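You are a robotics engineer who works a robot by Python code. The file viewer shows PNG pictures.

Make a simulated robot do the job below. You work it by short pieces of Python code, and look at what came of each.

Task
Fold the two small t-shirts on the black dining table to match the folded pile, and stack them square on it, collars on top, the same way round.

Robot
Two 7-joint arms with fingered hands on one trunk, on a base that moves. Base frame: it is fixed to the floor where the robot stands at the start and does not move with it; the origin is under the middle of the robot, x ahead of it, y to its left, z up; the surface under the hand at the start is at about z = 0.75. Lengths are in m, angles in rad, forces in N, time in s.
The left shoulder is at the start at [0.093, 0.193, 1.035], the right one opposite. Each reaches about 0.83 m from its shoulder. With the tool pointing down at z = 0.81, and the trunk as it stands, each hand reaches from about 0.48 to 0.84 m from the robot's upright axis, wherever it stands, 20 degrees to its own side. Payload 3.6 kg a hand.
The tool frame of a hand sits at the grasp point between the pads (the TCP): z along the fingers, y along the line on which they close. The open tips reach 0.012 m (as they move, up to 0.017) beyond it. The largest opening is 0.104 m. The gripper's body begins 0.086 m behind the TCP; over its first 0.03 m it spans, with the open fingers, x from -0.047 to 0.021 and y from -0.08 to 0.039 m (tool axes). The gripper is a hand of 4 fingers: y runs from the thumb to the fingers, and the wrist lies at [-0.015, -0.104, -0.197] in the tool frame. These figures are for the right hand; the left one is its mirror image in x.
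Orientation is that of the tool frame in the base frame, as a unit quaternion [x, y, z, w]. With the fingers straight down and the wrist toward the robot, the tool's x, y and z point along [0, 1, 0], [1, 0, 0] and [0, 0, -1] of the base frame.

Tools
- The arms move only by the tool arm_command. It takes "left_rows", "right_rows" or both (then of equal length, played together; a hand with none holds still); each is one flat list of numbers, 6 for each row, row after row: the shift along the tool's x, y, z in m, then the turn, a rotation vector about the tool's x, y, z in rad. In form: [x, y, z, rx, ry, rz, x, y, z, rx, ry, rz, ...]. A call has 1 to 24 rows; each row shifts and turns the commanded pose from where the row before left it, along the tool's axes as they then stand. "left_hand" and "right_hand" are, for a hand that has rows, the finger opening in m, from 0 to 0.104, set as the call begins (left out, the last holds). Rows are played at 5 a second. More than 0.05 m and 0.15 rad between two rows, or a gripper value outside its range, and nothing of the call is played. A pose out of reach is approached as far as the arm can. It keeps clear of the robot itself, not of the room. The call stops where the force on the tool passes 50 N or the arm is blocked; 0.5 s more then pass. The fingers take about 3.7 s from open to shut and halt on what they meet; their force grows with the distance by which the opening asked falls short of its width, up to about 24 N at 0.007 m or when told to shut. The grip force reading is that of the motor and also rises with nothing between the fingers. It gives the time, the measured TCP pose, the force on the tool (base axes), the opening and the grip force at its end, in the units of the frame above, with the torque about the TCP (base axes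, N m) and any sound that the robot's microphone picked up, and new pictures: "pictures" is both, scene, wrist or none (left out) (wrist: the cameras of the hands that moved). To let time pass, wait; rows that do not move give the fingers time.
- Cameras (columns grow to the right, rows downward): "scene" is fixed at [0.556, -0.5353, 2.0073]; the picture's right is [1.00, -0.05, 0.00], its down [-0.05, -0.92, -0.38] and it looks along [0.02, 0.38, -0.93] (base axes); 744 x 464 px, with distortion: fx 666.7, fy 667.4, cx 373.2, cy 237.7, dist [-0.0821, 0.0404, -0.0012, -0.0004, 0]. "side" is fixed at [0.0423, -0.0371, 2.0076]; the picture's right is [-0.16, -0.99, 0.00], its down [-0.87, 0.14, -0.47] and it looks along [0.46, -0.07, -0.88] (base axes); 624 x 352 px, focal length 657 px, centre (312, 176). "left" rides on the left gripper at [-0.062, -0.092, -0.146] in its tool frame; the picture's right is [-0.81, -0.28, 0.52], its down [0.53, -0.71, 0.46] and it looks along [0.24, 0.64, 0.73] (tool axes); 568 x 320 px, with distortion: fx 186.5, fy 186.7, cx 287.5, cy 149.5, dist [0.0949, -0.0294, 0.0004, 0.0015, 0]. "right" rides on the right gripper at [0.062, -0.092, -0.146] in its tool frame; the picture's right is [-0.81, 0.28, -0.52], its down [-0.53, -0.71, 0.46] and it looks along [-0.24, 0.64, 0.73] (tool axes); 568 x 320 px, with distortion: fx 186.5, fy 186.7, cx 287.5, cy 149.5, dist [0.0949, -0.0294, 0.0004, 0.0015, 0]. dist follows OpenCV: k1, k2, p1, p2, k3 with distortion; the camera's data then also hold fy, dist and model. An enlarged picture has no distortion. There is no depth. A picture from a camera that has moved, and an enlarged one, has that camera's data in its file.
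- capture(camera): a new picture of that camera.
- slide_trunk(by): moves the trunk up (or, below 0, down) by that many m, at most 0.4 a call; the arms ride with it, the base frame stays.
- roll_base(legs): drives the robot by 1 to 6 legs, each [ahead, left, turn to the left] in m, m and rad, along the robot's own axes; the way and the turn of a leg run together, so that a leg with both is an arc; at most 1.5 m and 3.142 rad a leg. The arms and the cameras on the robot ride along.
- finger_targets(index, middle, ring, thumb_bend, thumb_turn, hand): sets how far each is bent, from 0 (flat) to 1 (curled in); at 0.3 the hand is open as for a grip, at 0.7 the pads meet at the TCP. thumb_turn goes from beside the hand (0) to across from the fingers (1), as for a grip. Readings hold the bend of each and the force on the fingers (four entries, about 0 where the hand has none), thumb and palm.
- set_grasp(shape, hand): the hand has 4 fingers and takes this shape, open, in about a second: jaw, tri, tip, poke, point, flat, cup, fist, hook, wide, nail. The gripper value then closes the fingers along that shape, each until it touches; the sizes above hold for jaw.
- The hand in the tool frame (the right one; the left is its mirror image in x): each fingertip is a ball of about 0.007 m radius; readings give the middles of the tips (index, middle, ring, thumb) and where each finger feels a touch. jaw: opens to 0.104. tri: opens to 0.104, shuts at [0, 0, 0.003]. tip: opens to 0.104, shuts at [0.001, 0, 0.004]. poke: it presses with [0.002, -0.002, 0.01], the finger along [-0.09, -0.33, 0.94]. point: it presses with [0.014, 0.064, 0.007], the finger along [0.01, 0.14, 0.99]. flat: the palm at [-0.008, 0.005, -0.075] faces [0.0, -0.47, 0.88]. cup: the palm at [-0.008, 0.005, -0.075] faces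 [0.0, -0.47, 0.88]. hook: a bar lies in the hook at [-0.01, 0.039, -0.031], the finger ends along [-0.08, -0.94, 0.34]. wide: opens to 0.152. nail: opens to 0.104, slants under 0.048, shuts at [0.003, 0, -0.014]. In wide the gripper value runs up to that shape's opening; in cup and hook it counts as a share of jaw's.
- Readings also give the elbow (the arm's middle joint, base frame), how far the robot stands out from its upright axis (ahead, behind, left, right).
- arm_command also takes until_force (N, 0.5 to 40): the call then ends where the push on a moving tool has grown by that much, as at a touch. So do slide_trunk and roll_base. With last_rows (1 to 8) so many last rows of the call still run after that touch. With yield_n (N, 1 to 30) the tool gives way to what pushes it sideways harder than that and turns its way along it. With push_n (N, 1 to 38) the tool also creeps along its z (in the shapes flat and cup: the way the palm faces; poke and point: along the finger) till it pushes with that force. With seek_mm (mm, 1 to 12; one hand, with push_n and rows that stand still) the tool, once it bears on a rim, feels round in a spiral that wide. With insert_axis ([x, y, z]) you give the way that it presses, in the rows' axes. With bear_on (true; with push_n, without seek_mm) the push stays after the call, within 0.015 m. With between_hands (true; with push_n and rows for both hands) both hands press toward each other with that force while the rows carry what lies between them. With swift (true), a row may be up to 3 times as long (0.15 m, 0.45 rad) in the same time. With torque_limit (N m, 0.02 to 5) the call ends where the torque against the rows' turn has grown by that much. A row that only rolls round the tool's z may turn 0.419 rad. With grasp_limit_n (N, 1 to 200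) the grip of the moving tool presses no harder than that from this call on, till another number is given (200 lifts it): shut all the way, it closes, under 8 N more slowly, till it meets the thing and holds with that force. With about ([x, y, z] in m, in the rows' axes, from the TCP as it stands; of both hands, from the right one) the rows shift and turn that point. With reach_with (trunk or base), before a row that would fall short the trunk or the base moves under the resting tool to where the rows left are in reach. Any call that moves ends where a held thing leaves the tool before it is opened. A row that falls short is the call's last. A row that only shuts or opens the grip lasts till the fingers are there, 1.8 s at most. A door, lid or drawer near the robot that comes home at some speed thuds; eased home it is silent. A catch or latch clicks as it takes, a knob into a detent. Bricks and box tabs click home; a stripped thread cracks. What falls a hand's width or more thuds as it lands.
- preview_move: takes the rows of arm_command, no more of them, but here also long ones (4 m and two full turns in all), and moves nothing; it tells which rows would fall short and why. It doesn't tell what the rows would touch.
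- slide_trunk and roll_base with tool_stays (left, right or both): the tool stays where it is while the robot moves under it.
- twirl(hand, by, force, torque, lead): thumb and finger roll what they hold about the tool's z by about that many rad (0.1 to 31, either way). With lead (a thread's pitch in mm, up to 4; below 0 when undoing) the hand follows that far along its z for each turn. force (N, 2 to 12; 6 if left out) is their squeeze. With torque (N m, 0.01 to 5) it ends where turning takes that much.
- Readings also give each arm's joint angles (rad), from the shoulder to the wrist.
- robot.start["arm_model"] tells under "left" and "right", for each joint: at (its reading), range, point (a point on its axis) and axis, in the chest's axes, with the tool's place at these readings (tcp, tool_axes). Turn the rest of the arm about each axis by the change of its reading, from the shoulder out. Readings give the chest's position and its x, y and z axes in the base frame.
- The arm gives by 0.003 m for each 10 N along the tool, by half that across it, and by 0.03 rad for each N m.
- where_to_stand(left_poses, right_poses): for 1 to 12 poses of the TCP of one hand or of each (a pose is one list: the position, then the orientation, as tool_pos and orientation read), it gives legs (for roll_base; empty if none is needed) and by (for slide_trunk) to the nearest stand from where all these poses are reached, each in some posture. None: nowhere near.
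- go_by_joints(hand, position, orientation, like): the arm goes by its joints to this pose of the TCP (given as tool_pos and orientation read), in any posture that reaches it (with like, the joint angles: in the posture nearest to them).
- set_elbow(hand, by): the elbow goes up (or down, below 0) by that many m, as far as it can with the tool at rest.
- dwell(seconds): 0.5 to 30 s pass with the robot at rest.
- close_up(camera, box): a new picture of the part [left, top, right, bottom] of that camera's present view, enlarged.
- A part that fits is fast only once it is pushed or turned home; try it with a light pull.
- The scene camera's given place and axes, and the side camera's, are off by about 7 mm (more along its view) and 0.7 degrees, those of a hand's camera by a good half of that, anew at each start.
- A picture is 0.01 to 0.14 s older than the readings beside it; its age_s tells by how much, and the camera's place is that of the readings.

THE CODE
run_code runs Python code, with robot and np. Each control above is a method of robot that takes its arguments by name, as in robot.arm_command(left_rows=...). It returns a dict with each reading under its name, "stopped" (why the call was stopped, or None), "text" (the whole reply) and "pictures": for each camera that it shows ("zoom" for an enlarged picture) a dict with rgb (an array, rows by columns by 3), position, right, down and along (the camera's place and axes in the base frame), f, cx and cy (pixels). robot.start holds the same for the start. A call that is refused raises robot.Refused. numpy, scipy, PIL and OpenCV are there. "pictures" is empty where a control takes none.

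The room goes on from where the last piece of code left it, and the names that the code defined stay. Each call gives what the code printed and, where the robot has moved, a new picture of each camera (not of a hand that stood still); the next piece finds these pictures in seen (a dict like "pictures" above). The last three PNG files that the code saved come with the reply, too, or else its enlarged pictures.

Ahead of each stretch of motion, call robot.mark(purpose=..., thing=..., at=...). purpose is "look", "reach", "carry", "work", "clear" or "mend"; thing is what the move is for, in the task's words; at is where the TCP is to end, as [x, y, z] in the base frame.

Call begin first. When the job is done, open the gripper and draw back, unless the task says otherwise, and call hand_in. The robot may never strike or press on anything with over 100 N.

Request:
begin()

```text
The code runs in /workdir/runs/start0.
clock: 0.0
left_tool_pos: [0.5566, 0.1462, 1.0633]
left_orientation: [0.707, 0.707, 0.001, 0.001]
left_wrist_force: [0.0, 0.0, 0.0]
left_ft_torque: [0.0, 0.0, 0.0]
left_opening: 0.1036
left_grip_force: 0.0
left_shape: jaw
left_bend: [0.3, 0.3, 0.3, 0.3, 0.97]
left_finger forces: [0.1, 0.0, 0.1, 0.0, 0.1, 0.0]
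left_fingertips: [[-0.0062, 0.0582, 0.0026], [0.0109, 0.0592, 0.0044], [0.0279, 0.0599, -0.0002], [-0.0001, -0.0592, 0.0019]]
left_joint angles: [2.522, 0.742, -1.25, 1.777, 1.354, -1.71, 0.979]
left_elbow: [0.326, 0.383, 1.123]
right_tool_pos: [0.5422, -0.2441, 0.9877]
right_orientation: [0.707, 0.707, 0.001, 0.001]
right_wrist_force: [0.0, 0.0, 0.0]
right_ft_torque: [0.0, 0.0, 0.0]
right_opening: 0.1036
right_grip_force: 0.1
right_shape: jaw
right_bend: [0.3, 0.3, 0.3, 0.3, 0.97]
right_finger forces: [0.1, 0.0, 0.1, 0.0, 0.0, 0.0]
right_fingertips: [[0.0054, 0.0575, 0.003], [-0.0113, 0.0595, 0.004], [-0.0286, 0.0587, 0.0003], [0.0007, -0.0596, 0.0017]]
right_joint angles: [2.054, 1.005, -0.867, 1.97, -1.937, 1.714, -2.349]
right_elbow: [0.28, -0.444, 1.027]
trunk travel left (down, up): [-0.263, 0.273]
robot x, y, heading: [0.0007, -0.0008, 0.003]
stands out: [0.63, 0.29, 0.46, 0.52]
chest position: [0.0772, -0.0, 1.047]
chest axes: [[0.808, 0.0, -0.5891], [0.0, 1.0, 0.0], [0.5891, 0.0, 0.808]]
at 0 s; pictures: scene, right, left, side
```

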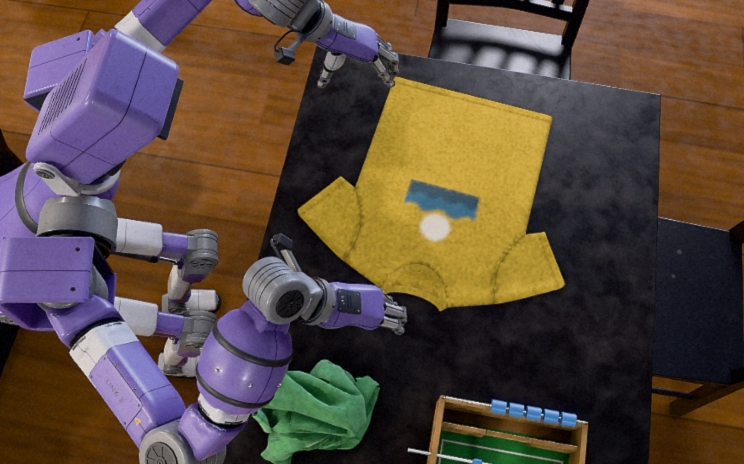

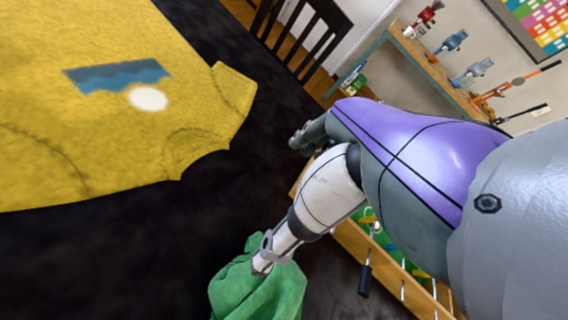

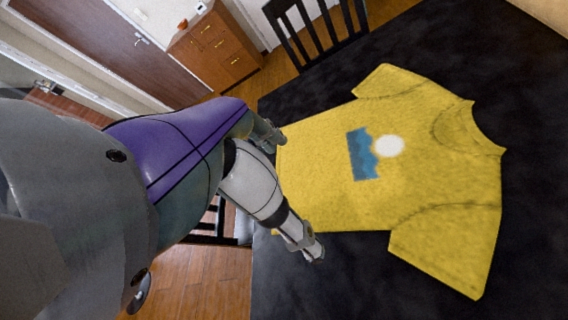

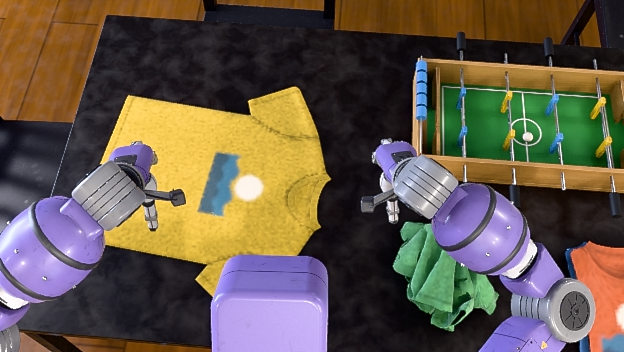

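```python
import pickle
from PIL import Image
S=robot.start
print(S.keys())
for k,v in S['pictures'].items():
    print(k,{kk:(vv if kk!='rgb' else vv.shape) for kk,vv in v.items()})
print(S['arm_model'])
r=robot.close_up(camera='side',box=[468,176,624,352]); Image.fromarray(r['pictures']['zoom']['rgb']).save('a.png')
print({kk:(vv if kk!='rgb' else vv.shape) for kk,vv in r['pictures']['zoom'].items()})
r=robot.close_up(camera='scene',box=[220,300,450,464]); Image.fromarray(r['pictures']['zoom']['rgb']).save('b.png')
r=robot.close_up(camera='scene',box=[270,40,600,330]); Image.fromarray(r['pictures']['zoom']['rgb']).save('c.png')
```

```text
dict_keys(['stopped', 'text', 'clock', 'left_tool_pos', 'left_orientation', 'left_wrist_force', 'left_ft_torque', 'left_opening', 'left_grip_force', 'left_shape', 'left_bend', 'left_finger forces', 'left_fingertips', 'left_joint angles', 'left_elbow', 'right_tool_pos', 'right_orientation', 'right_wrist_force', 'right_ft_torque', 'right_opening', 'right_grip_force', 'right_shape', 'right_bend', 'right_finger forces', 'right_fingertips', 'right_joint angles', 'right_elbow', 'trunk travel left (down, up)', 'robot x, y, heading', 'stands out', 'chest position', 'chest axes', 'pictures', 'arm_model'])
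scene {'position': array([ 0.556 , -0.5353,  2.0073]), 'right': array([ 0.9985, -0.0549,  0.    ]), 'down': array([-0.0508, -0.9249, -0.3769]), 'along': array([ 0.0207,  0.3763, -0.9263]), 'f': 666.7, 'cx': 373.2, 'cy': 237.7, 'fy': 667.4, 'dist': array([-0.0821,  0.0404, -0.0012, -0.0004,  0.    ]), 'model': 'radial', 'age_s': 0.084, 'rgb': (464, 744, 3)}
right {'position': array([ 0.4496, -0.1813,  1.1339]), 'right': array([ 0.2746, -0.8105,  0.5174]), 'down': array([-0.7118, -0.5331, -0.4573]), 'along': array([ 0.6464, -0.2428, -0.7234]), 'f': 186.5, 'cx': 287.5, 'cy': 149.5, 'fy': 186.7, 'dist': array([ 0.0949, -0.0294,  0.0004,  0.0015,  0.    ]), 'model': 'radial', 'age_s': 0.043, 'rgb': (320, 568, 3)}
left {'position': array([0.4656, 0.084 , 1.2102]), 'right': array([-0.2742, -0.8105, -0.5175]), 'down': array([-0.7121,  0.5328, -0.4572]), 'along': array([ 0.6464,  0.2432, -0.7233]), 'f': 186.5, 'cx': 287.5, 'cy': 149.5, 'fy': 186.7, 'dist': array([ 0.0949, -0.0294,  0.0004,  0.0015,  0.    ]), 'model': 'radial', 'age_s': 0.027, 'rgb': (320, 568, 3)}
side {'position': array([ 0.0423, -0.0371,  2.0076]), 'right': array([-0.1577, -0.9875,  0.    ]), 'down': array([-0.8724,  0.1394, -0.4685]), 'along': array([ 0.4626, -0.0739, -0.8835]), 'f': 656.8, 'cx': 312.0, 'cy': 176.0, 'age_s': 0.08, 'rgb': (352, 624, 3)}
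{'left': {'at': [2.52218, 0.74176, -1.24878, 1.77587, 1.35455, -1.7106, 0.97965], 'range': [[-1.15192, 2.96706], [-0.40143, 2.56563], [-2.56563, 2.56563], [0.03491, 2.51327], [-2.86234, 2.86234], [-2.00713, 2.00713], [-3.00197, 3.00197]], 'point': [[0.02, 0.1246, 0.0], [0.02, 0.1926, 0.0], [0.0601, 0.2558, 0.0562], [0.1569, 0.383, 0.2078], [0.1721, 0.3224, 0.2816], [0.177, 0.1613, 0.3929], [0.2296, 0.1613, 0.377]], 'axis': [[0.0, -1.0, 0.0], [-0.8142, 0.0, 0.5806], [-0.428, -0.6756, -0.6002], [0.8965, -0.2333, -0.3767], [-0.0249, 0.8223, -0.5685], [-0.2398, -0.557, -0.7952], [-0.9576, 0.0008, 0.2882]], 'slides': [False, False, False, False, False, False, False], 'tcp': [0.3778, 0.1462, 0.2956], 'tool_axes': [[0.0008, 1.0, 0.0001], [0.8064, -0.0007, 0.5913], [0.5913, -0.0004, -0.8064]]}, 'right': {'at': [2.05425, 1.00531, -0.86656, 1.97013, -1.93679, 1.71391, -2.34921], 'range': [[-1.15192, 2.96706], [-0.40143, 2.56563], [-2.56563, 2.56563], [0.03491, 2.51327], [-2.86234, 2.86234], [-2.00713, 2.00713], [-3.00197, 3.00197]], 'point': [[0.02, -0.1246, 0.0], [0.02, -0.1926, 0.0], [0.0644, -0.2716, 0.0233], [0.1758, -0.4441, 0.1032], [0.1975, -0.3973, 0.1849], [0.2098, -0.2593, 0.3233], [0.2625, -0.2593, 0.3075]], 'axis': [[0.0, -1.0, 0.0], [0.4649, 0.0, -0.8854], [0.4744, -0.8443, 0.2491], [-0.8383, -0.3469, 0.4206], [0.0632, 0.7045, 0.7069], [-0.2056, 0.7023, -0.6815], [0.9576, 0.0008, -0.2881]], 'slides': [False, False, False, False, False, False, False], 'tcp': [0.4107, -0.2441, 0.226], 'tool_axes': [[-0.0007, 1.0, 0.0004], [0.8064, 0.0003, 0.5914], [0.5914, 0.0008, -0.8064]]}}
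{'position': array([ 0.0423, -0.0371,  2.0076]), 'right': array([-0.1577, -0.9875,  0.    ]), 'down': array([-0.8724,  0.1394, -0.4685]), 'along': array([ 0.4626, -0.0739, -0.8835]), 'f': 1313.7, 'cx': 0.0, 'cy': 0.0, 'age_s': 0.08, 'rgb': (352, 624, 3)}
at 0 s; pictures: a.png, b.png, c.png
```

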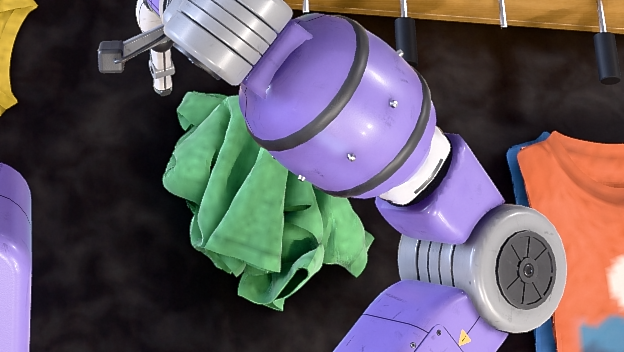

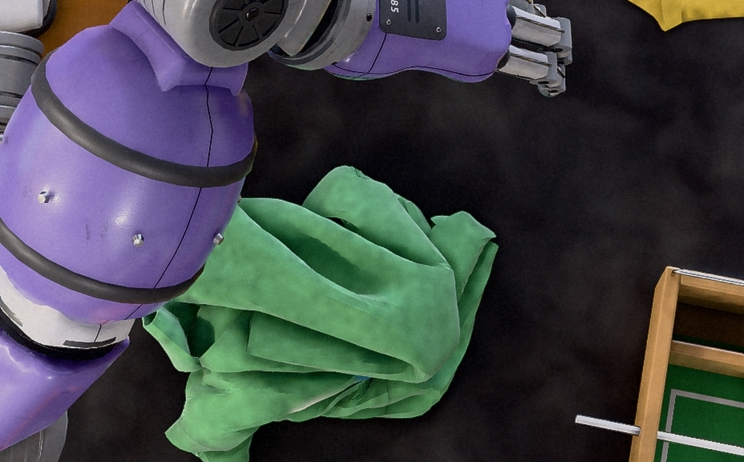

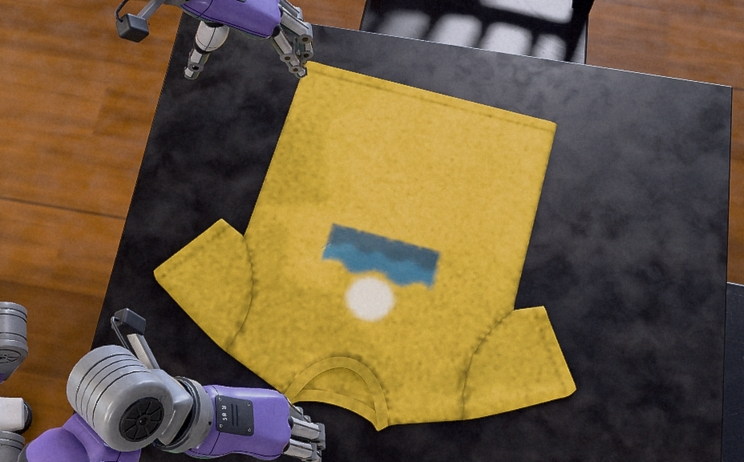

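```python
import cv2
from scipy.spatial.transform import Rotation as Rot
def Kof(c):
    return np.array([[c['f'],0,c['cx']],[0,c.get('fy',c['f']),c['cy']],[0,0,1.]])
def Rof(c): return np.array([c['right'],c['down'],c['along']])
def ray(c,u,v):
    d=np.array(c.get('dist',np.zeros(5)),float)
    p=cv2.undistortPointsIter(np.array([[[u,v]]],float),Kof(c),d,None,None,(3,50,1e-9))[0,0]
    return Rof(c).T@np.array([p[0],p[1],1.])
def bp(c,u,v,z=0.75):
    r=ray(c,u,v); o=np.array(c['position']); t=(z-o[2])/r[2]; return o+t*r
def proj(c,P):
    P=np.atleast_2d(P).astype(float)
    q=(P-np.array(c['position']))@Rof(c).T
    x=q[:,0]/q[:,2]; y=q[:,1]/q[:,2]
    k1,k2,p1,p2,k3=c.get('dist',np.zeros(5))
    r2=x*x+y*y; f=1+k1*r2+k2*r2*r2+k3*r2**3
    xd=x*f+2*p1*x*y+p2*(r2+2*x*x); yd=y*f+p1*(r2+2*y*y)+2*p2*x*y
    out=np.stack([c['f']*xd+c['cx'],c.get('fy',c['f'])*yd+c['cy']],1)
    out[(q[:,2]<=0.01)|(r2>3.3)]=-1e4
    return out
def topmap(c,x0,x1,y0,y1,z=0.75,res=0.001,grid=0.05,name=None):
    # picture: up = +x, left = +y
    xs=np.arange(x1,x0,-res); ys=np.arange(y1,y0,-res)
    X,Y=np.meshgrid(xs,ys,indexing='ij')
    uv=proj(c,np.stack([X.ravel(),Y.ravel(),np.full(X.size,z)],1)).astype(np.float32)
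    im=cv2.remap(np.ascontiguousarray(c['rgb']),uv[:,0].reshape(X.shape),uv[:,1].reshape(X.shape),cv2.INTER_CUBIC)
    if grid:
        ov=im.copy()
        for gx in np.arange(np.ceil(x0/grid)*grid,x1,grid):
            r=int(round((x1-gx)/res)); cv2.line(ov,(0,r),(im.shape[1],r),(255,255,255),1)
        for gy in np.arange(np.ceil(y0/grid)*grid,y1,grid):
            cc=int(round((y1-gy)/res)); cv2.line(ov,(cc,0),(cc,im.shape[0]),(255,255,255),1)
        im=cv2.addWeighted(ov,0.25,im,0.75,0)
        for gx in np.arange(np.ceil(x0/grid)*grid,x1,grid):
            r=int(round((x1-gx)/res)); cv2.putText(im,'%.2f'%gx,(2,r-2),0,0.4,(255,255,255),1)
        for gy in np.arange(np.ceil(y0/grid)*grid,y1,grid):
            cc=int(round((y1-gy)/res)); cv2.putText(im,'%.2f'%gy,(cc-15,12),0,0.35,(255,255,255),1)
    if name: Image.fromarray(im).save(name)
    return im
P0=S['pictures']
topmap(P0['scene'],0.2,1.25,-0.7,0.5,name='a.png',res=0.00125)
topmap(P0['side'],0.2,1.25,-0.9,0.5,name='b.png',res=0.00125)
r=robot.close_up(camera='side',box=[540,235,624,352]); Image.fromarray(r['pictures']['zoom']['rgb']).save('c.png')
```

```text
at 0 s; pictures: a.png, b.png, c.png
```

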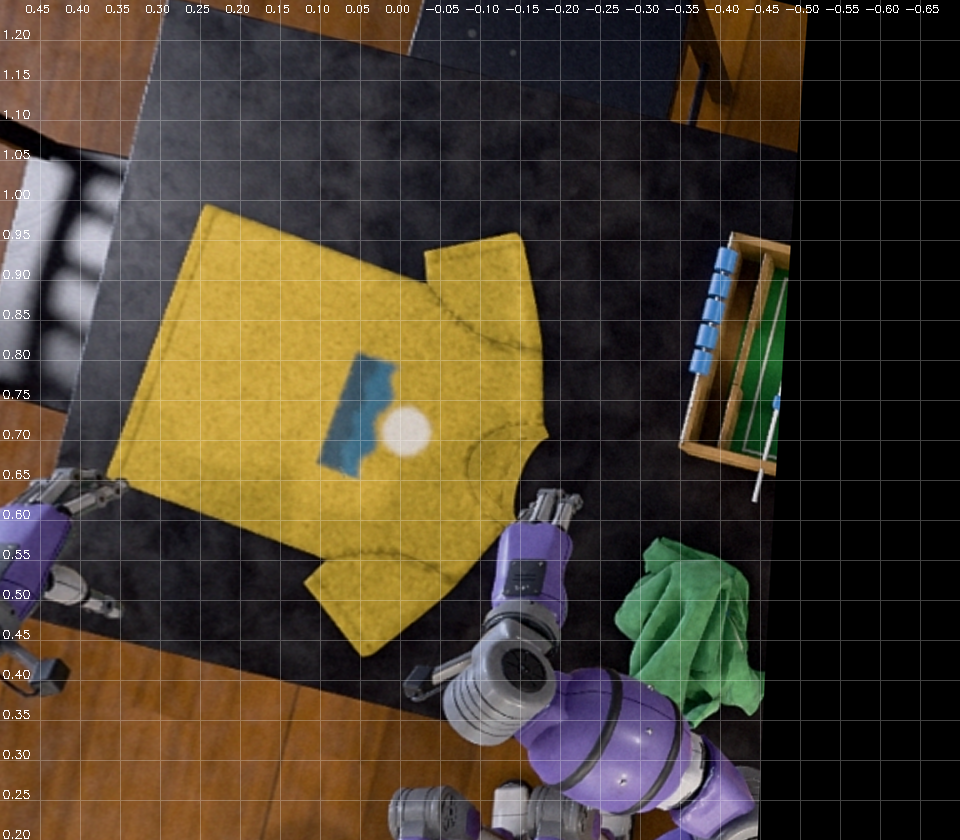

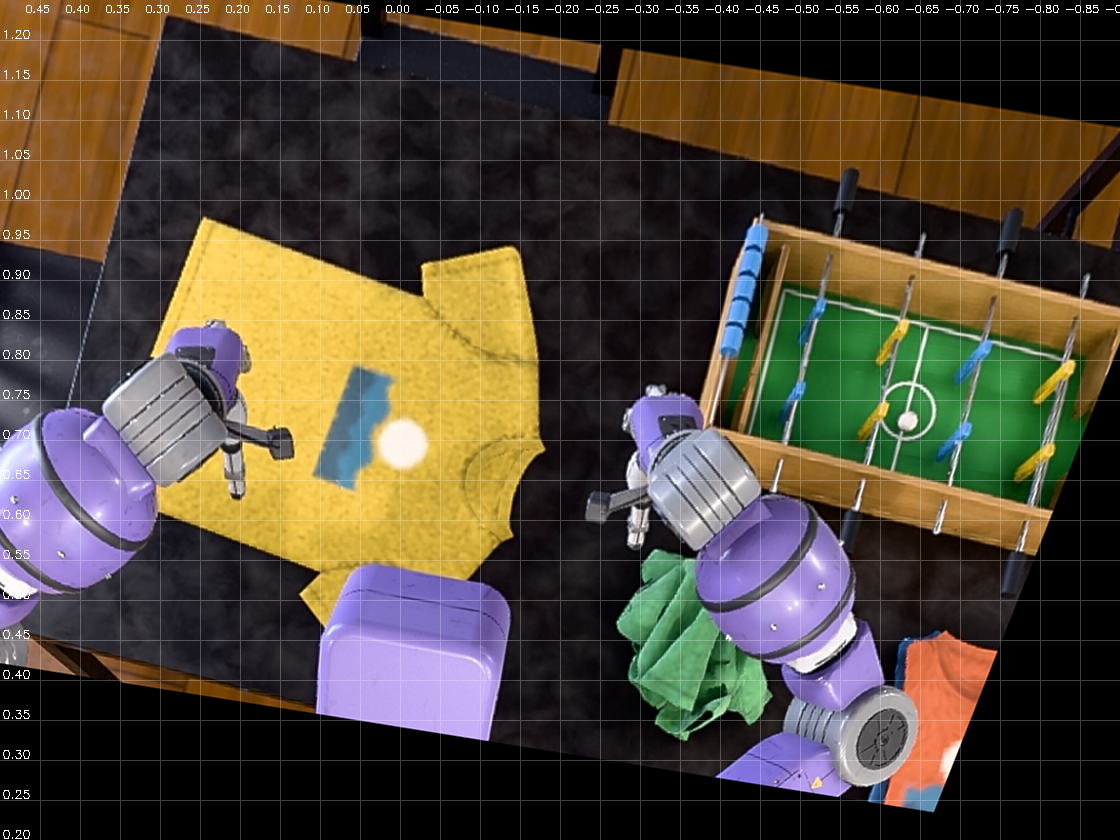

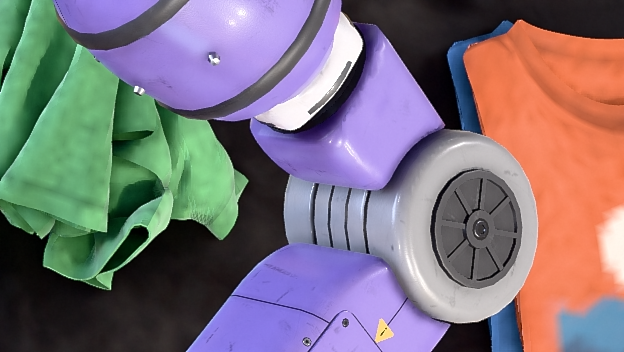

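```python
r=robot.close_up(camera='scene',box=[0,100,372,420]); Image.fromarray(r['pictures']['zoom']['rgb']).save('a.png')
Image.fromarray(cv2.resize(P0['right']['rgb'],None,fx=2,fy=2,interpolation=cv2.INTER_CUBIC)).save('b.png')
Image.fromarray(cv2.resize(P0['left']['rgb'],None,fx=2,fy=2,interpolation=cv2.INTER_CUBIC)).save('c.png')
print([m for m in dir(robot) if not m.startswith('_')])
```

```text
['Refused', 'start']
at 0 s; pictures: a.png, b.png, c.png
```

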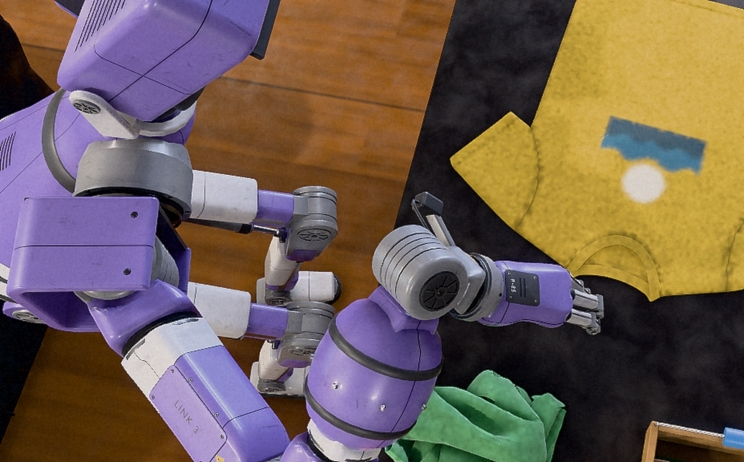

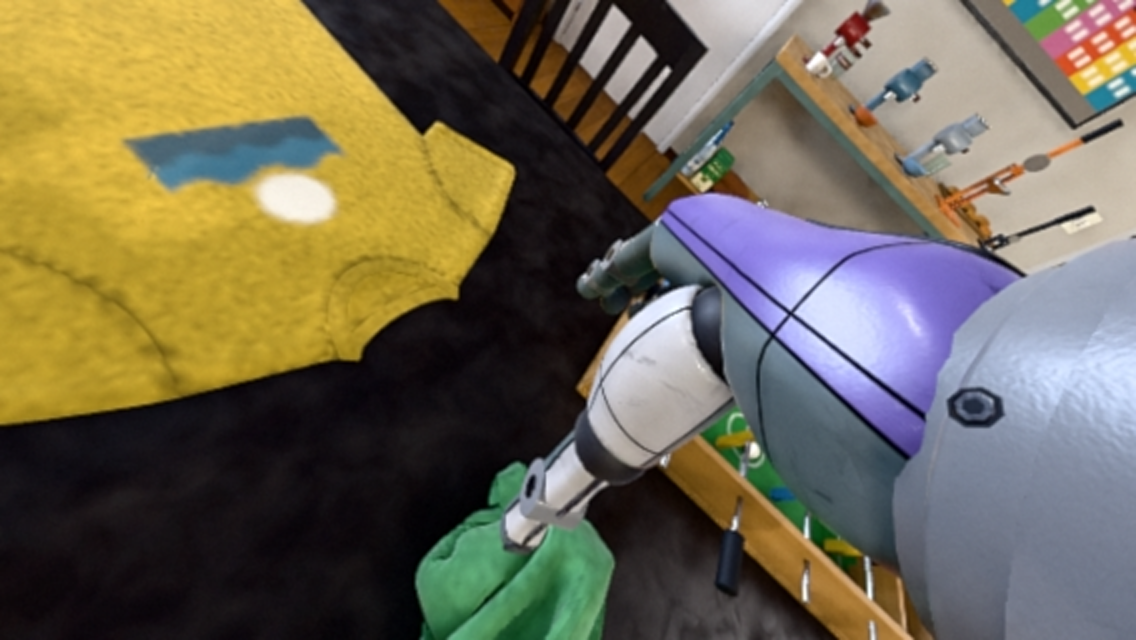

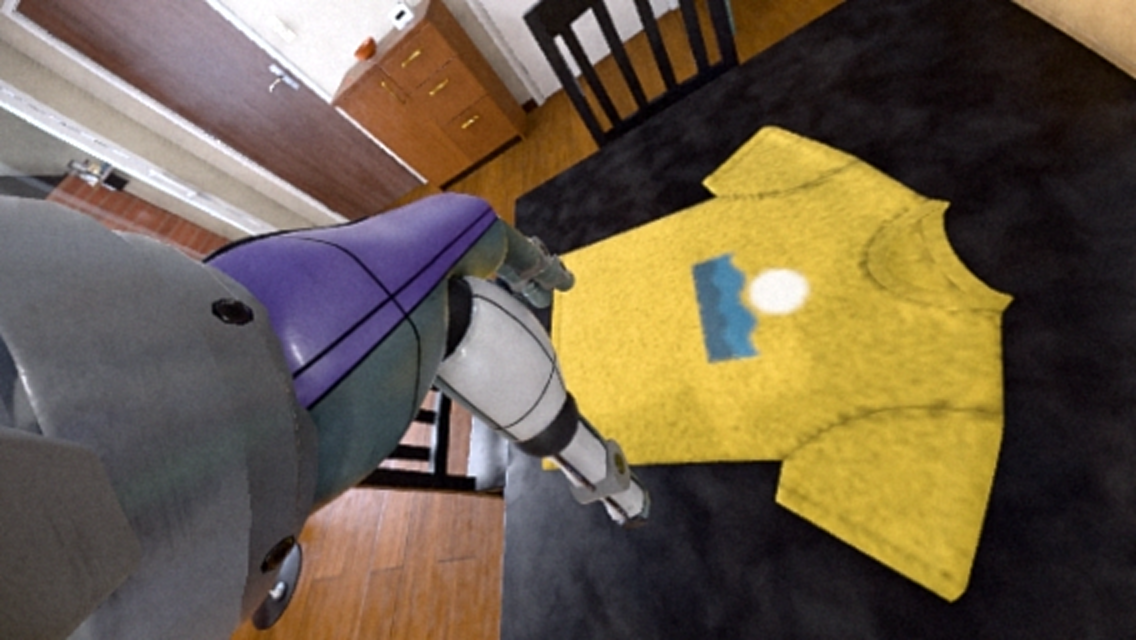

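```python
def ymask(rgb):
    hsv=cv2.cvtColor(rgb,cv2.COLOR_RGB2HSV)
    return ((hsv[...,0]>19)&(hsv[...,0]<33)&(hsv[...,1]>110)&(hsv[...,2]>100)).astype(np.uint8)
ims=[]
for k in ['scene','side','left','right']:
    im=topmap(P0[k],0.35,1.05,-0.25,0.45,res=0.001,grid=0.05)
    ims.append(im)
Image.fromarray(np.hstack(ims[:2])).save('a.png')
Image.fromarray(np.hstack(ims[2:])).save('b.png')
for k in ['scene','side','left','right']:
    im=topmap(P0[k],0.6,0.8,-0.1,0.1,res=0.0005,grid=0)
    hsv=cv2.cvtColor(im,cv2.COLOR_RGB2HSV)
    m=((hsv[...,1]<70)&(hsv[...,2]>170)).astype(np.uint8)
    n,l,st,ce=cv2.connectedComponentsWithStats(m)
    i=1+np.argmax(st[1:,4]); print(k,0.8-ce[i][1]*0.0005,0.1-ce[i][0]*0.0005,np.sqrt(st[i,4]/np.pi)*0.001)
```

```text
scene 0.711263117798305 -0.007247452623559664 0.05781498175054617
side 0.6955704704238472 -0.0027757335817419626 0.05845559535393505
left 0.7083996384160861 -0.007401225857659413 0.060077581504567934
right 0.7009178231292518 0.006791927437641718 0.05923990627251441
at 0 s; pictures: a.png, b.png
```

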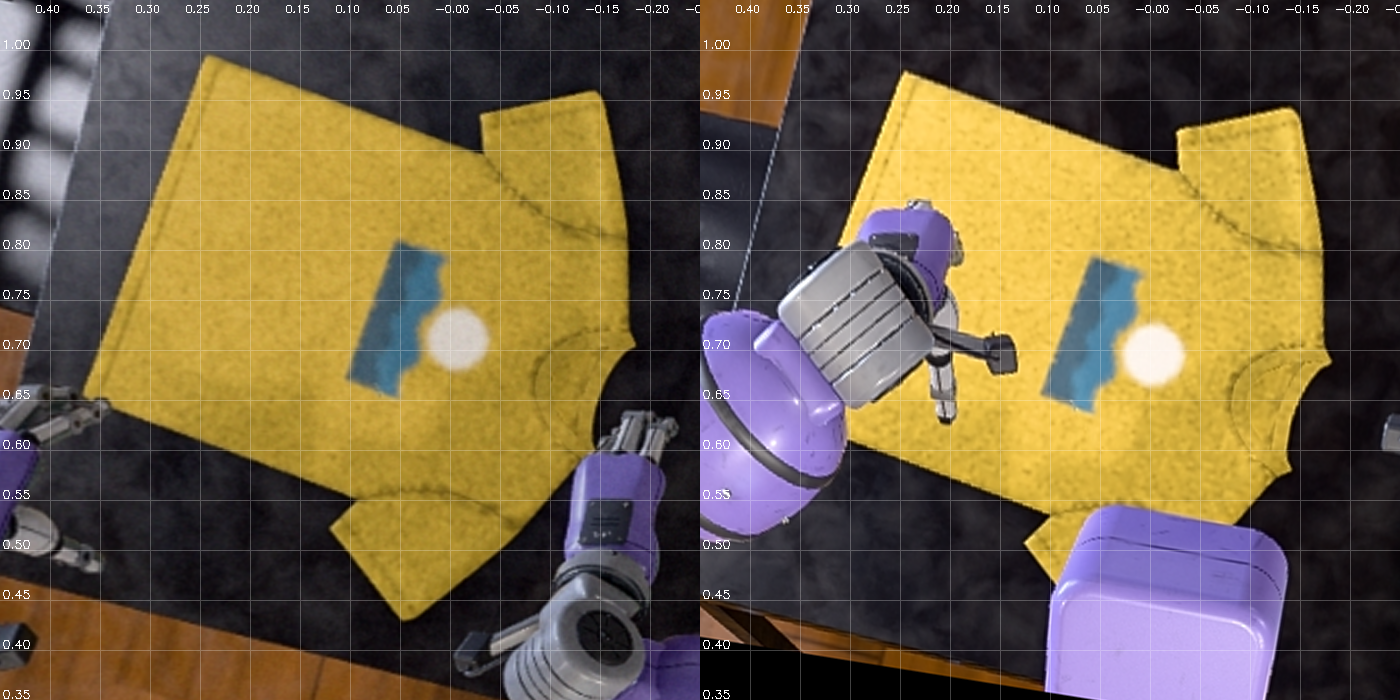

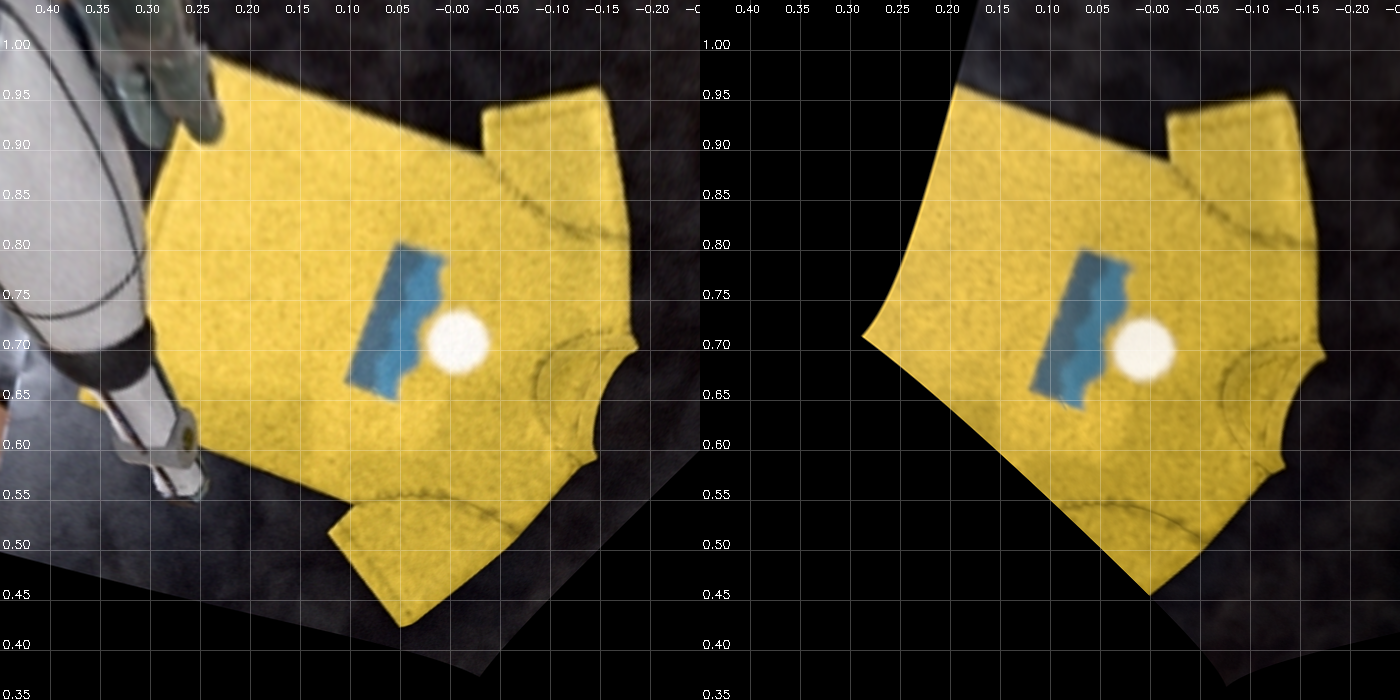

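```python
def tips(r,h):
    R=Rot.from_quat(r[h+'_orientation']).as_matrix()
    return np.array(r[h+'_tool_pos'])+np.array(r[h+'_fingertips'])@R.T
def zoom(cam,box):
    return robot.close_up(camera=cam,box=[int(b) for b in box])['pictures']['zoom']
def draw_pts(c,P,col=(255,0,0)):
    im=c['rgb'].copy()
    for u,v in proj(c,P):
        if abs(u)<5000: cv2.drawMarker(im,(int(round(u)),int(round(v))),col,cv2.MARKER_CROSS,12,1)
    return im
T=np.vstack([tips(S,'left'),tips(S,'right')])
Z=[zoom('scene',[300,30,424,107]),zoom('scene',[330,270,454,347]),zoom('side',[105,180,209,239]),zoom('side',[340,175,444,234])]
Image.fromarray(np.hstack([draw_pts(z,T) for z in Z[:2]])).save('a.png')
Image.fromarray(np.hstack([draw_pts(z,T) for z in Z[2:]])).save('b.png')
for z in Z: print(z['f'],z['cx'],z['cy'],proj(z,T).round(0).tolist())
```

```text
3943.3 438.4 1236.1 [[514.0, 293.0], [513.0, 247.0], [512.0, 188.0], [104.0, 293.0], [540.0, 1641.0], [552.0, 1702.0], [553.0, 1762.0], [104.0, 1680.0]]
3982.4 258.9 -193.1 [[335.0, -1146.0], [335.0, -1192.0], [334.0, -1251.0], [-79.0, -1146.0], [362.0, 216.0], [373.0, 277.0], [375.0, 338.0], [-78.0, 255.0]]
3918.8 1236.7 -23.9 [[282.0, -136.0], [221.0, -128.0], [155.0, -130.0], [278.0, 249.0], [1607.0, -141.0], [1660.0, -153.0], [1718.0, -165.0], [1706.0, 206.0]]
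3918.8 -165.3 6.0 [[-1120.0, -106.0], [-1181.0, -98.0], [-1247.0, -100.0], [-1124.0, 279.0], [205.0, -111.0], [258.0, -123.0], [316.0, -135.0], [304.0, 236.0]]
at 0 s; pictures: a.png, b.png
```

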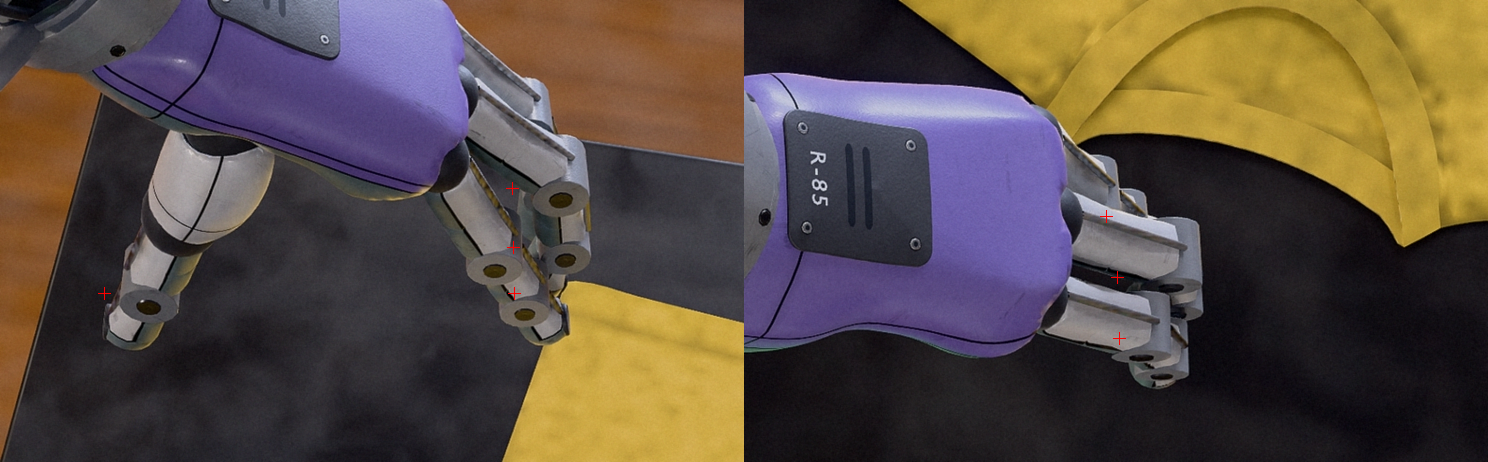

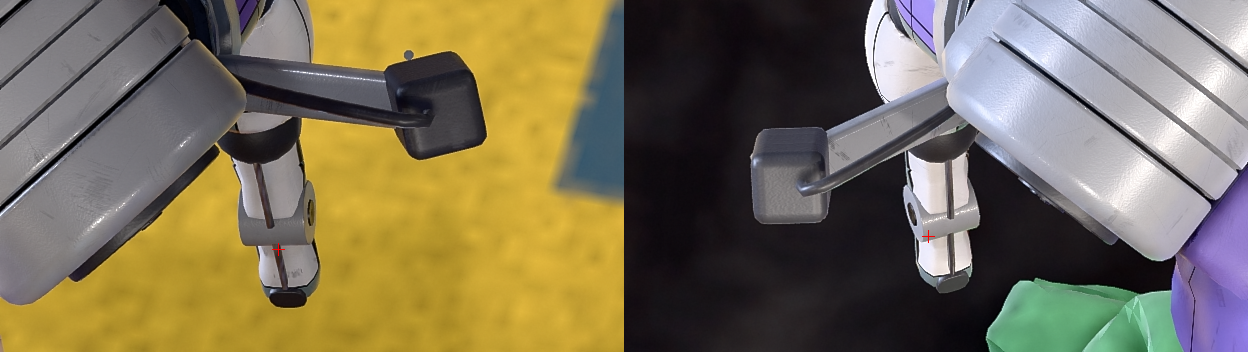

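```python
from scipy.optimize import least_squares
F={'scene':dict(hf=(0.995,0.243),hn=(0.653,0.366),af=(0.896,-0.033),sif=(0.936,-0.030),sof=(0.960,-0.149),cf=(0.704,-0.185),an=(0.551,0.095),sin=(0.522,0.120),son=(0.429,0.044),o=(0.7113,-0.0072),b1=(0.810,0.053),b2=(0.671,0.103)),
'side':dict(hf=(0.979,0.245),af=(0.881,-0.028),sif=(0.920,-0.026),sof=(0.943,-0.145),cf=(0.688,-0.181),cn=(0.580,-0.141),an=(0.536,0.099),sin=(0.507,0.125),o=(0.6956,-0.0028),b1=(0.793,0.058),b2=(0.657,0.108)),
'left':dict(af=(0.896,-0.034),sif=(0.941,-0.032),sof=(0.964,-0.153),cf=(0.701,-0.188),cn=(0.592,-0.147),an=(0.546,0.097),sin=(0.518,0.122),son=(0.422,0.047),hn=(0.651,0.372),o=(0.7084,-0.0074),b1=(0.808,0.054),b2=(0.668,0.105)),
'right':dict(af=(0.890,-0.019),sif=(0.935,-0.016),sof=(0.957,-0.138),cf=(0.693,-0.176),cn=(0.583,-0.135),o=(0.7009,0.0068),b1=(0.802,0.068),b2=(0.660,0.120))}
names=sorted(set(sum([list(v) for v in F.values()],[])))
cams=['scene','side','left','right']
def corr(c,p):
    c=dict(c); R=Rof(c)
    c['position']=np.array(c['position'])+R.T@p[:3]
    R2=Rot.from_rotvec(p[3:]).as_matrix()@R
    c['right'],c['down'],c['along']=R2
    return c
tipobs=[('scene',Z[0],T[3],(130,324)),('scene',Z[0],T[0],(545,321)),('scene',Z[1],T[6],(411,364)),('side',Z[2],T[3],(290,277)),('side',Z[3],T[7],(321,263))]
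def res(x):
    out=[]; z=x[24]; pts=x[25:].reshape(-1,2)
    for i,k in enumerate(cams):
        p=x[6*i:6*i+6]; c=corr(P0[k],p)
        s=1 if i<2 else 0.55
        out+=list(p[:3]/np.array([0.005,0.005,0.009])/s)+list(p[3:]/(0.008*s))
        for n,xy in F[k].items():
            uv=proj(P0[k],[*xy,0.75])[0]; q=bp(c,*uv,z)
            out+=list((q[:2]-pts[names.index(n)])/(0.001 if n=='o' else 0.002))
    for k,zc,P,uv in tipobs:
        i=cams.index(k); out+=list((proj(corr(zc,x[6*i:6*i+6]),P)[0]-uv)/7)
    return np.array(out)
x0=np.r_[np.zeros(24),0.755,np.array([next(F[k][n] for k in cams if n in F[k]) for n in names]).ravel()]
sol=least_squares(res,x0,x_scale=0.01)
CP={k:sol.x[6*i:6*i+6] for i,k in enumerate(cams)}
print(CP,sol.x[24],np.sqrt(np.mean(sol.fun**2)))
Y={n:sol.x[25:].reshape(-1,2)[i] for i,n in enumerate(names)}
print({n:v.round(3).tolist() for n,v in Y.items()})
ax=(Y['hf']+Y['hn'])/2-(Y['cf']+Y['cn'])/2; print(np.linalg.norm(ax),np.degrees(np.arctan2(ax[1],ax[0])))
a=ax/np.linalg.norm(ax); b=np.array([a[1],-a[0]]); c0=(Y['cf']+Y['cn'])/2
print({n:(round((v-c0)@a,3),round((v-c0)@b,3)) for n,v in Y.items()})
```

```text
{'scene': array([-0.00285412, -0.00242594,  0.00052637, -0.00484958,  0.00544019,
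       -0.00249062]), 'side': array([-0.0026705 , -0.00213019,  0.00198455, -0.00448322,  0.00044915,
       -0.00012256]), 'left': array([-0.00144596,  0.00206179, -0.00102472,  0.00434464,  0.00139373,
       -0.00203145]), 'right': array([ 0.00155771, -0.00233065,  0.00605042,  0.00038624, -0.00176884,
       -0.00196737])} 0.7597287243363853 0.36470547521951885
{'af': [0.884, -0.027], 'an': [0.541, 0.1], 'b1': [0.798, 0.059], 'b2': [0.661, 0.109], 'cf': [0.693, -0.178], 'cn': [0.586, -0.138], 'hf': [0.983, 0.246], 'hn': [0.643, 0.371], 'o': [0.7, -0.001], 'sif': [0.925, -0.024], 'sin': [0.513, 0.126], 'sof': [0.948, -0.143], 'son': [0.42, 0.051]}
0.49809881090746777 69.55848620790236
{'af': (np.float64(0.209), np.float64(0.183)), 'an': (np.float64(0.208), np.float64(-0.182)), 'b1': (np.float64(0.259), np.float64(0.073)), 'b2': (np.float64(0.258), np.float64(-0.073)), 'cf': (np.float64(0.0), np.float64(0.057)), 'cn': (np.float64(-0.0), np.float64(-0.057)), 'hf': (np.float64(0.499), np.float64(0.181)), 'hn': (np.float64(0.497), np.float64(-0.181)), 'o': (np.float64(0.168), np.float64(0.002)), 'sif': (np.float64(0.225), np.float64(0.221)), 'sin': (np.float64(0.222), np.float64(-0.217)), 'sof': (np.float64(0.122), np.float64(0.284)), 'son': (np.float64(0.119), np.float64(-0.279))}
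at 0 s; pictures: none, as the robot has not moved
```

```python
def cam(c,k): return corr(c,CP[k])
z=cam(zoom('side',[520,235,624,352]),'side')
topmap(z,0.2,0.5,-0.8,-0.5,z=0.785,res=0.0004,grid=0.05,name='a.png')
def Rdown(yaw=0.,tilt=0.,roll=0.):
    # fingers down; yaw about world z; tilt>0: fingers point forward (along tool y heading)
    R0=np.array([[0,1,0],[1,0,0],[0,0,-1.]]).T
    return Rot.from_euler('z',yaw).as_matrix()@Rot.from_euler('y',-tilt).as_matrix()@Rot.from_euler('x',roll).as_matrix()@R0
def pose(p,R): return [float(v) for v in p]+[float(v) for v in Rot.from_matrix(R).as_quat()]
for x in [0.35,0.4,0.45,0.5,0.7,0.8,0.85,0.9,0.95,1.0]:
    r=robot.where_to_stand(left_poses=[pose([x,0.23,0.76],Rdown())],right_poses=[pose([x,-0.23,0.76],Rdown())])
    print(x,r['text'])
```

```text
0.35 legs: []
by: 0.1
0.4 legs: []
by: 0.1
0.45 legs: []
by: 0.0
0.5 legs: []
by: 0.0
0.7 legs: []
by: -0.1
0.8 legs: [[0.15, 0.0, 0.0]]
by: 0.0
0.85 legs: [[0.15, 0.0, 0.0]]
by: -0.1
0.9 legs: [[0.225, 0.0, 0.0]]
by: -0.1
0.95 legs: [[0.3, 0.0, 0.0]]
by: 0.0
1.0 legs: [[0.375, 0.15, 0.0]]
by: 0.1
at 0 s; pictures: scene, side, a.png
```

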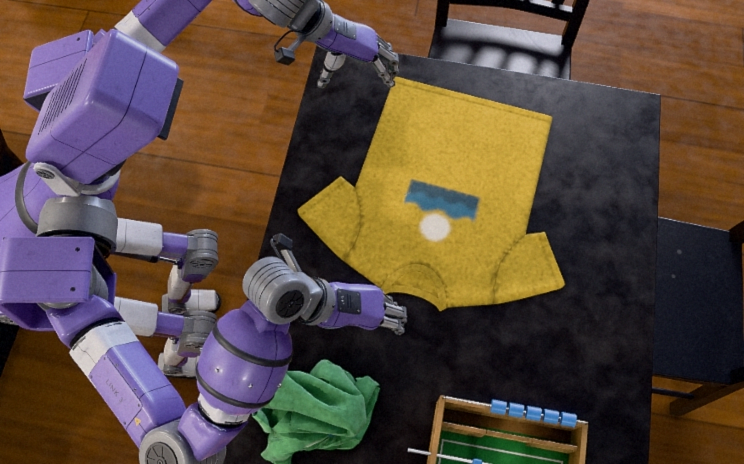

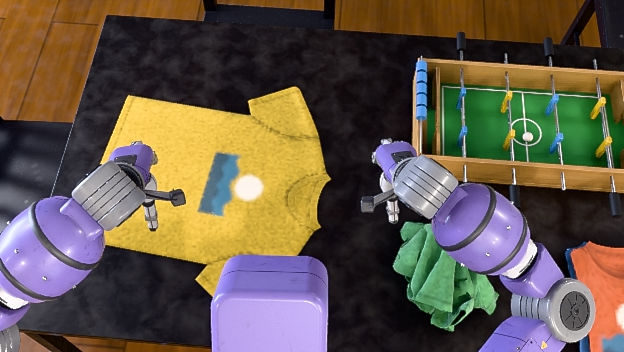

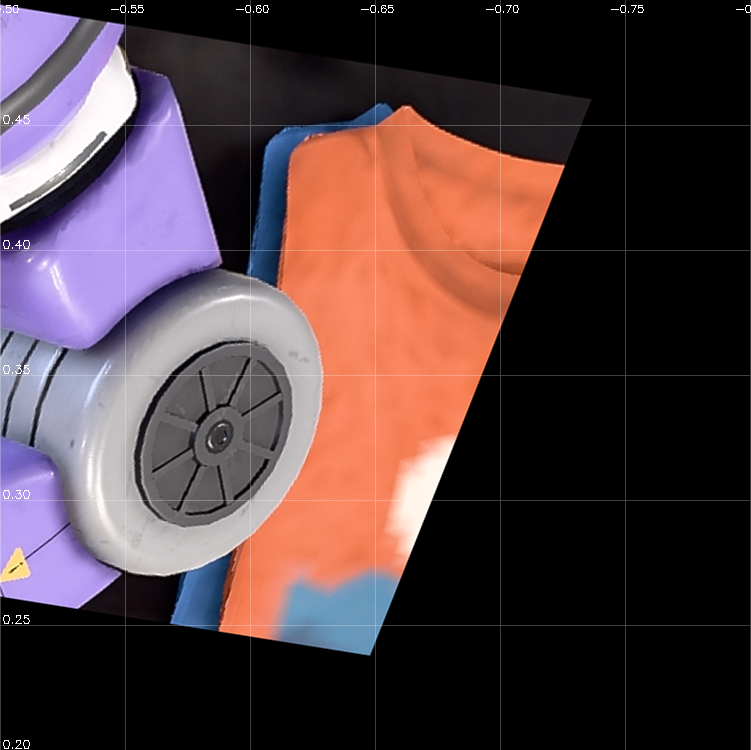

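```python
sc=cam(P0['scene'],'scene'); sd=cam(P0['side'],'side')
ZT=0.755
for n,uv in dict(far_left=(660,95),far2=(650,460),near1=(313,50),near2=(262,245),left1=(420,57)).items(): print(n,bp(sc,*uv,ZT).round(3))
for n,uv in dict(far_left=(107,15),far2=(560,44),left2=(68,140),near=(30,332),near2=(200,346)).items(): print(n,bp(sd,*uv,ZT).round(3))
ST=dict(S)
def upd(r):
    for k,v in r.items():
        if k not in('pictures',): ST[k]=v
    return r
CMD={h:(np.array(S[h+'_tool_pos']),Rot.from_quat(S[h+'_orientation']).as_matrix()) for h in('left','right')}
def cur(h): return np.array(ST[h+'_tool_pos']),Rot.from_quat(ST[h+'_orientation']).as_matrix()
def rows_from(start,poses):
    p,R=start; out=[]
    for q,Q in poses:
        out+=list(R.T@(np.array(q)-p))+list(Rot.from_matrix(R.T@Q).as_rotvec()); p,R=np.array(q),Q
    return [float(v) for v in out]
for x in [0.35,0.40,0.45,0.7,0.74,0.77,0.8]:
  for tilt in (0,0.5):
    r=robot.preview_move(left_rows=rows_from(cur('left'),[([x,0.22,0.765],Rdown(0,tilt))]),right_rows=rows_from(cur('right'),[([x,-0.22,0.765],Rdown(0,tilt))]))
    print(x,tilt,r['text'])
```

```text
reach)
right hand would fall short: row 1 (row 1: joint 4 at its end (1 is at the shoulder); short by 0.127 m and 0.0 rad; the last pose is in reach with the trunk moved by 0.1 m; with reach_with the robot looks for a place from which the rows are in reach)
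left fingertips at the last pose, as now bent (base frame): [[0.408, 0.214, 0.762], [0.409, 0.231, 0.761], [0.41, 0.248, 0.765], [0.291, 0.22, 0.763]]
right fingertips at the last pose, as now bent (base frame): [[0.408, -0.214, 0.762], [0.409, -0.231, 0.761], [0.409, -0.248, 0.765], [0.291, -0.22, 0.763]]
0.35 0.5 left hand would fall short: row 1 (row 1: joint 4 at its end (1 is at the shoulder); short by 0.213 m and 0.279 rad; the last pose is in reach with the trunk moved by 0.1 m; with reach_with the robot looks for a place from which the rows are in reach)
right hand would fall short: row 1 (row 1: joint 4 at its end (1 is at the shoulder); short by 0.179 m and 0.297 rad; the last pose is in reach with the trunk moved by 0.1 m; with reach_with the robot looks for a place from which the rows are in reach)
left fingertips at the last pose, as now bent (base frame): [[0.402, 0.214, 0.79], [0.404, 0.231, 0.79], [0.403, 0.248, 0.794], [0.299, 0.22, 0.735]]
right fingertips at the last pose, as now bent (base frame): [[0.402, -0.214, 0.79], [0.404, -0.231, 0.79], [0.402, -0.248, 0.793], [0.299, -0.22, 0.735]]
0.4 0 left hand would fall short: row 1 (row 1: joint 4 at its end (1 is at the shoulder); short by 0.084 m and 0.0 rad; the last pose is in reach with the trunk moved by 0.05 m; with reach_with the robot looks for a place from which the rows are in reach)
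right hand would fall short: row 1 (row 1: joint 4 at its end (1 is at the shoulder); short by 0.062 m and 0.0 rad; the last pose is in reach with the trunk moved by 0.05 m; with reach_with the robot looks for a place from which the rows are in reach)
left fingertips at the last pose, as now bent (base frame): [[0.458, 0.214, 0.762], [0.459, 0.231, 0.761], [0.46, 0.248, 0.765], [0.341, 0.22, 0.763]]
right fingertips at the last pose, as now bent (base frame): [[0.458, -0.214, 0.762], [0.459, -0.231, 0.761], [0.459, -0.248, 0.765], [0.341, -0.22, 0.763]]
0.4 0.5 left hand would fall short: row 1 (row 1: joint 4 at its end (1 is at the shoulder); short by 0.176 m and 0.244 rad; the last pose is in reach with the trunk moved by 0.1 m; with reach_with the robot looks for a place from which the rows are in reach)
right hand would fall short: row 1 (row 1: joint 4 at its end (1 is at the shoulder); short by 0.142 m and 0.262 rad; the last pose is in reach with the trunk moved by 0.1 m; with reach_with the robot looks for a place from which the rows are in reach)
left fingertips at the last pose, as now bent (base frame): [[0.452, 0.214, 0.79], [0.454, 0.231, 0.79], [0.453, 0.248, 0.794], [0.349, 0.22, 0.735]]
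right fingertips at the last pose, as now bent (base frame): [[0.452, -0.214, 0.79], [0.454, -0.231, 0.79], [0.452, -0.248, 0.793], [0.349, -0.22, 0.735]]
0.45 0 every row is in reach
left fingertips at the last pose, as now bent (base frame): [[0.508, 0.214, 0.762], [0.509, 0.231, 0.761], [0.51, 0.248, 0.765], [0.391, 0.22, 0.763]]
right fingertips at the last pose, as now bent (base frame): [[0.508, -0.214, 0.762], [0.509, -0.231, 0.761], [0.509, -0.248, 0.765], [0.391, -0.22, 0.763]]
0.45 0.5 left hand would fall short: row 1 (row 1: joint 4 at its end (1 is at the shoulder); short by 0.128 m and 0.192 rad; the last pose is in reach with the trunk moved by 0.05 m; with reach_with the robot looks for a place from which the rows are in reach)
right hand would fall short: row 1 (row 1: joint 4 at its end (1 is at the shoulder); short by 0.096 m and 0.192 rad; the last pose is in reach with the trunk moved by 0.05 m; with reach_with the robot looks for a place from which the rows are in reach)
left fingertips at the last pose, as now bent (base frame): [[0.502, 0.214, 0.79], [0.504, 0.231, 0.79], [0.503, 0.248, 0.794], [0.399, 0.22, 0.735]]
right fingertips at the last pose, as now bent (base frame): [[0.502, -0.214, 0.79], [0.504, -0.231, 0.79], [0.502, -0.248, 0.793], [0.399, -0.22, 0.735]]
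0.7 0 every row is in reach
left fingertips at the last pose, as now bent (base frame): [[0.758, 0.214, 0.762], [0.759, 0.231, 0.761], [0.76, 0.248, 0.765], [0.641, 0.22, 0.763]]
right fingertips at the last pose, as now bent (base frame): [[0.758, -0.214, 0.762], [0.759, -0.231, 0.761], [0.759, -0.248, 0.765], [0.641, -0.22, 0.763]]
0.7 0.5 right hand would fall short: row 1 (row 1: joint 5 at its end (1 is at the shoulder); short by 0.021 m and 0.052 rad; another posture of the arm reaches the last pose; with reach_with the robot looks for a place from which the rows are in reach)
left fingertips at the last pose, as now bent (base frame): [[0.752, 0.214, 0.79], [0.754, 0.231, 0.79], [0.753, 0.248, 0.794], [0.649, 0.22, 0.735]]
right fingertips at the last pose, as now bent (base frame): [[0.752, -0.214, 0.79], [0.754, -0.231, 0.79], [0.752, -0.248, 0.793], [0.649, -0.22, 0.735]]
0.74 0 every row is in reach
left fingertips at the last pose, as now bent (base frame): [[0.798, 0.214, 0.762], [0.799, 0.231, 0.761], [0.8, 0.248, 0.765], [0.681, 0.22, 0.763]]
right fingertips at the last pose, as now bent (base frame): [[0.798, -0.214, 0.762], [0.799, -0.231, 0.761], [0.799, -0.248, 0.765], [0.681, -0.22, 0.763]]
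0.74 0.5 right hand would fall short: row 1 (row 1: joint 5 at its end (1 is at the shoulder); short by 0.016 m and 0.035 rad; another posture of the arm reaches the last pose; with reach_with the robot looks for a place from which the rows are in reach)
left fingertips at the last pose, as now bent (base frame): [[0.792, 0.214, 0.79], [0.794, 0.231, 0.79], [0.793, 0.248, 0.794], [0.689, 0.22, 0.735]]
right fingertips at the last pose, as now bent (base frame): [[0.792, -0.214, 0.79], [0.794, -0.231, 0.79], [0.792, -0.248, 0.793], [0.689, -0.22, 0.735]]
0.77 0 every row is in reach
left fingertips at the last pose, as now bent (base frame): [[0.828, 0.214, 0.762], [0.829, 0.231, 0.761], [0.83, 0.248, 0.765], [0.711, 0.22, 0.763]]
right fingertips at the last pose, as now bent (base frame): [[0.828, -0.214, 0.762], [0.829, -0.231, 0.761], [0.829, -0.248, 0.765], [0.711, -0.22, 0.763]]
0.77 0.5 right hand would fall short: row 1 (row 1: joint 5 at its end (1 is at the shoulder); short by 0.004 m and 0.017 rad; another posture of the arm reaches the last pose; with reach_with the robot looks for a place from which the rows are in reach)
left fingertips at the last pose, as now bent (base frame): [[0.822, 0.214, 0.79], [0.824, 0.231, 0.79], [0.823, 0.248, 0.794], [0.719, 0.22, 0.735]]
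right fingertips at the last pose, as now bent (base frame): [[0.822, -0.214, 0.79], [0.824, -0.231, 0.79], [0.822, -0.248, 0.793], [0.719, -0.22, 0.735]]
0.8 0 left hand would fall short: row 1 (row 1: the arm is stretched; short by 0.007 m and 0.0 rad; the last pose is in reach with the trunk moved by -0.05 m; with reach_with the robot looks for a place from which the rows are in reach)
right hand would fall short: row 1 (row 1: joint 7 at its end (1 is at the shoulder); short by 0.008 m and 0.0 rad; the last pose is in reach with the trunk moved by -0.05 m; with reach_with the robot looks for a place from which the rows are in reach)
left fingertips at the last pose, as now bent (base frame): [[0.858, 0.214, 0.762], [0.859, 0.231, 0.761], [0.86, 0.248, 0.765], [0.741, 0.22, 0.763]]
right fingertips at the last pose, as now bent (base frame): [[0.858, -0.214, 0.762], [0.859, -0.231, 0.761], [0.859, -0.248, 0.765], [0.741, -0.22, 0.763]]
0.8 0.5 every row is in reach
left fingertips at the last pose, as now bent (base frame): [[0.852, 0.214, 0.79], [0.854, 0.231, 0.79], [0.853, 0.248, 0.794], [0.749, 0.22, 0.735]]
right fingertips at the last pose, as now bent (base frame): [[0.852, -0.214, 0.79], [0.854, -0.231, 0.79], [0.852, -0.248, 0.793], [0.749, -0.22, 0.735]]
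at 0 s; pictures: scene, side
```

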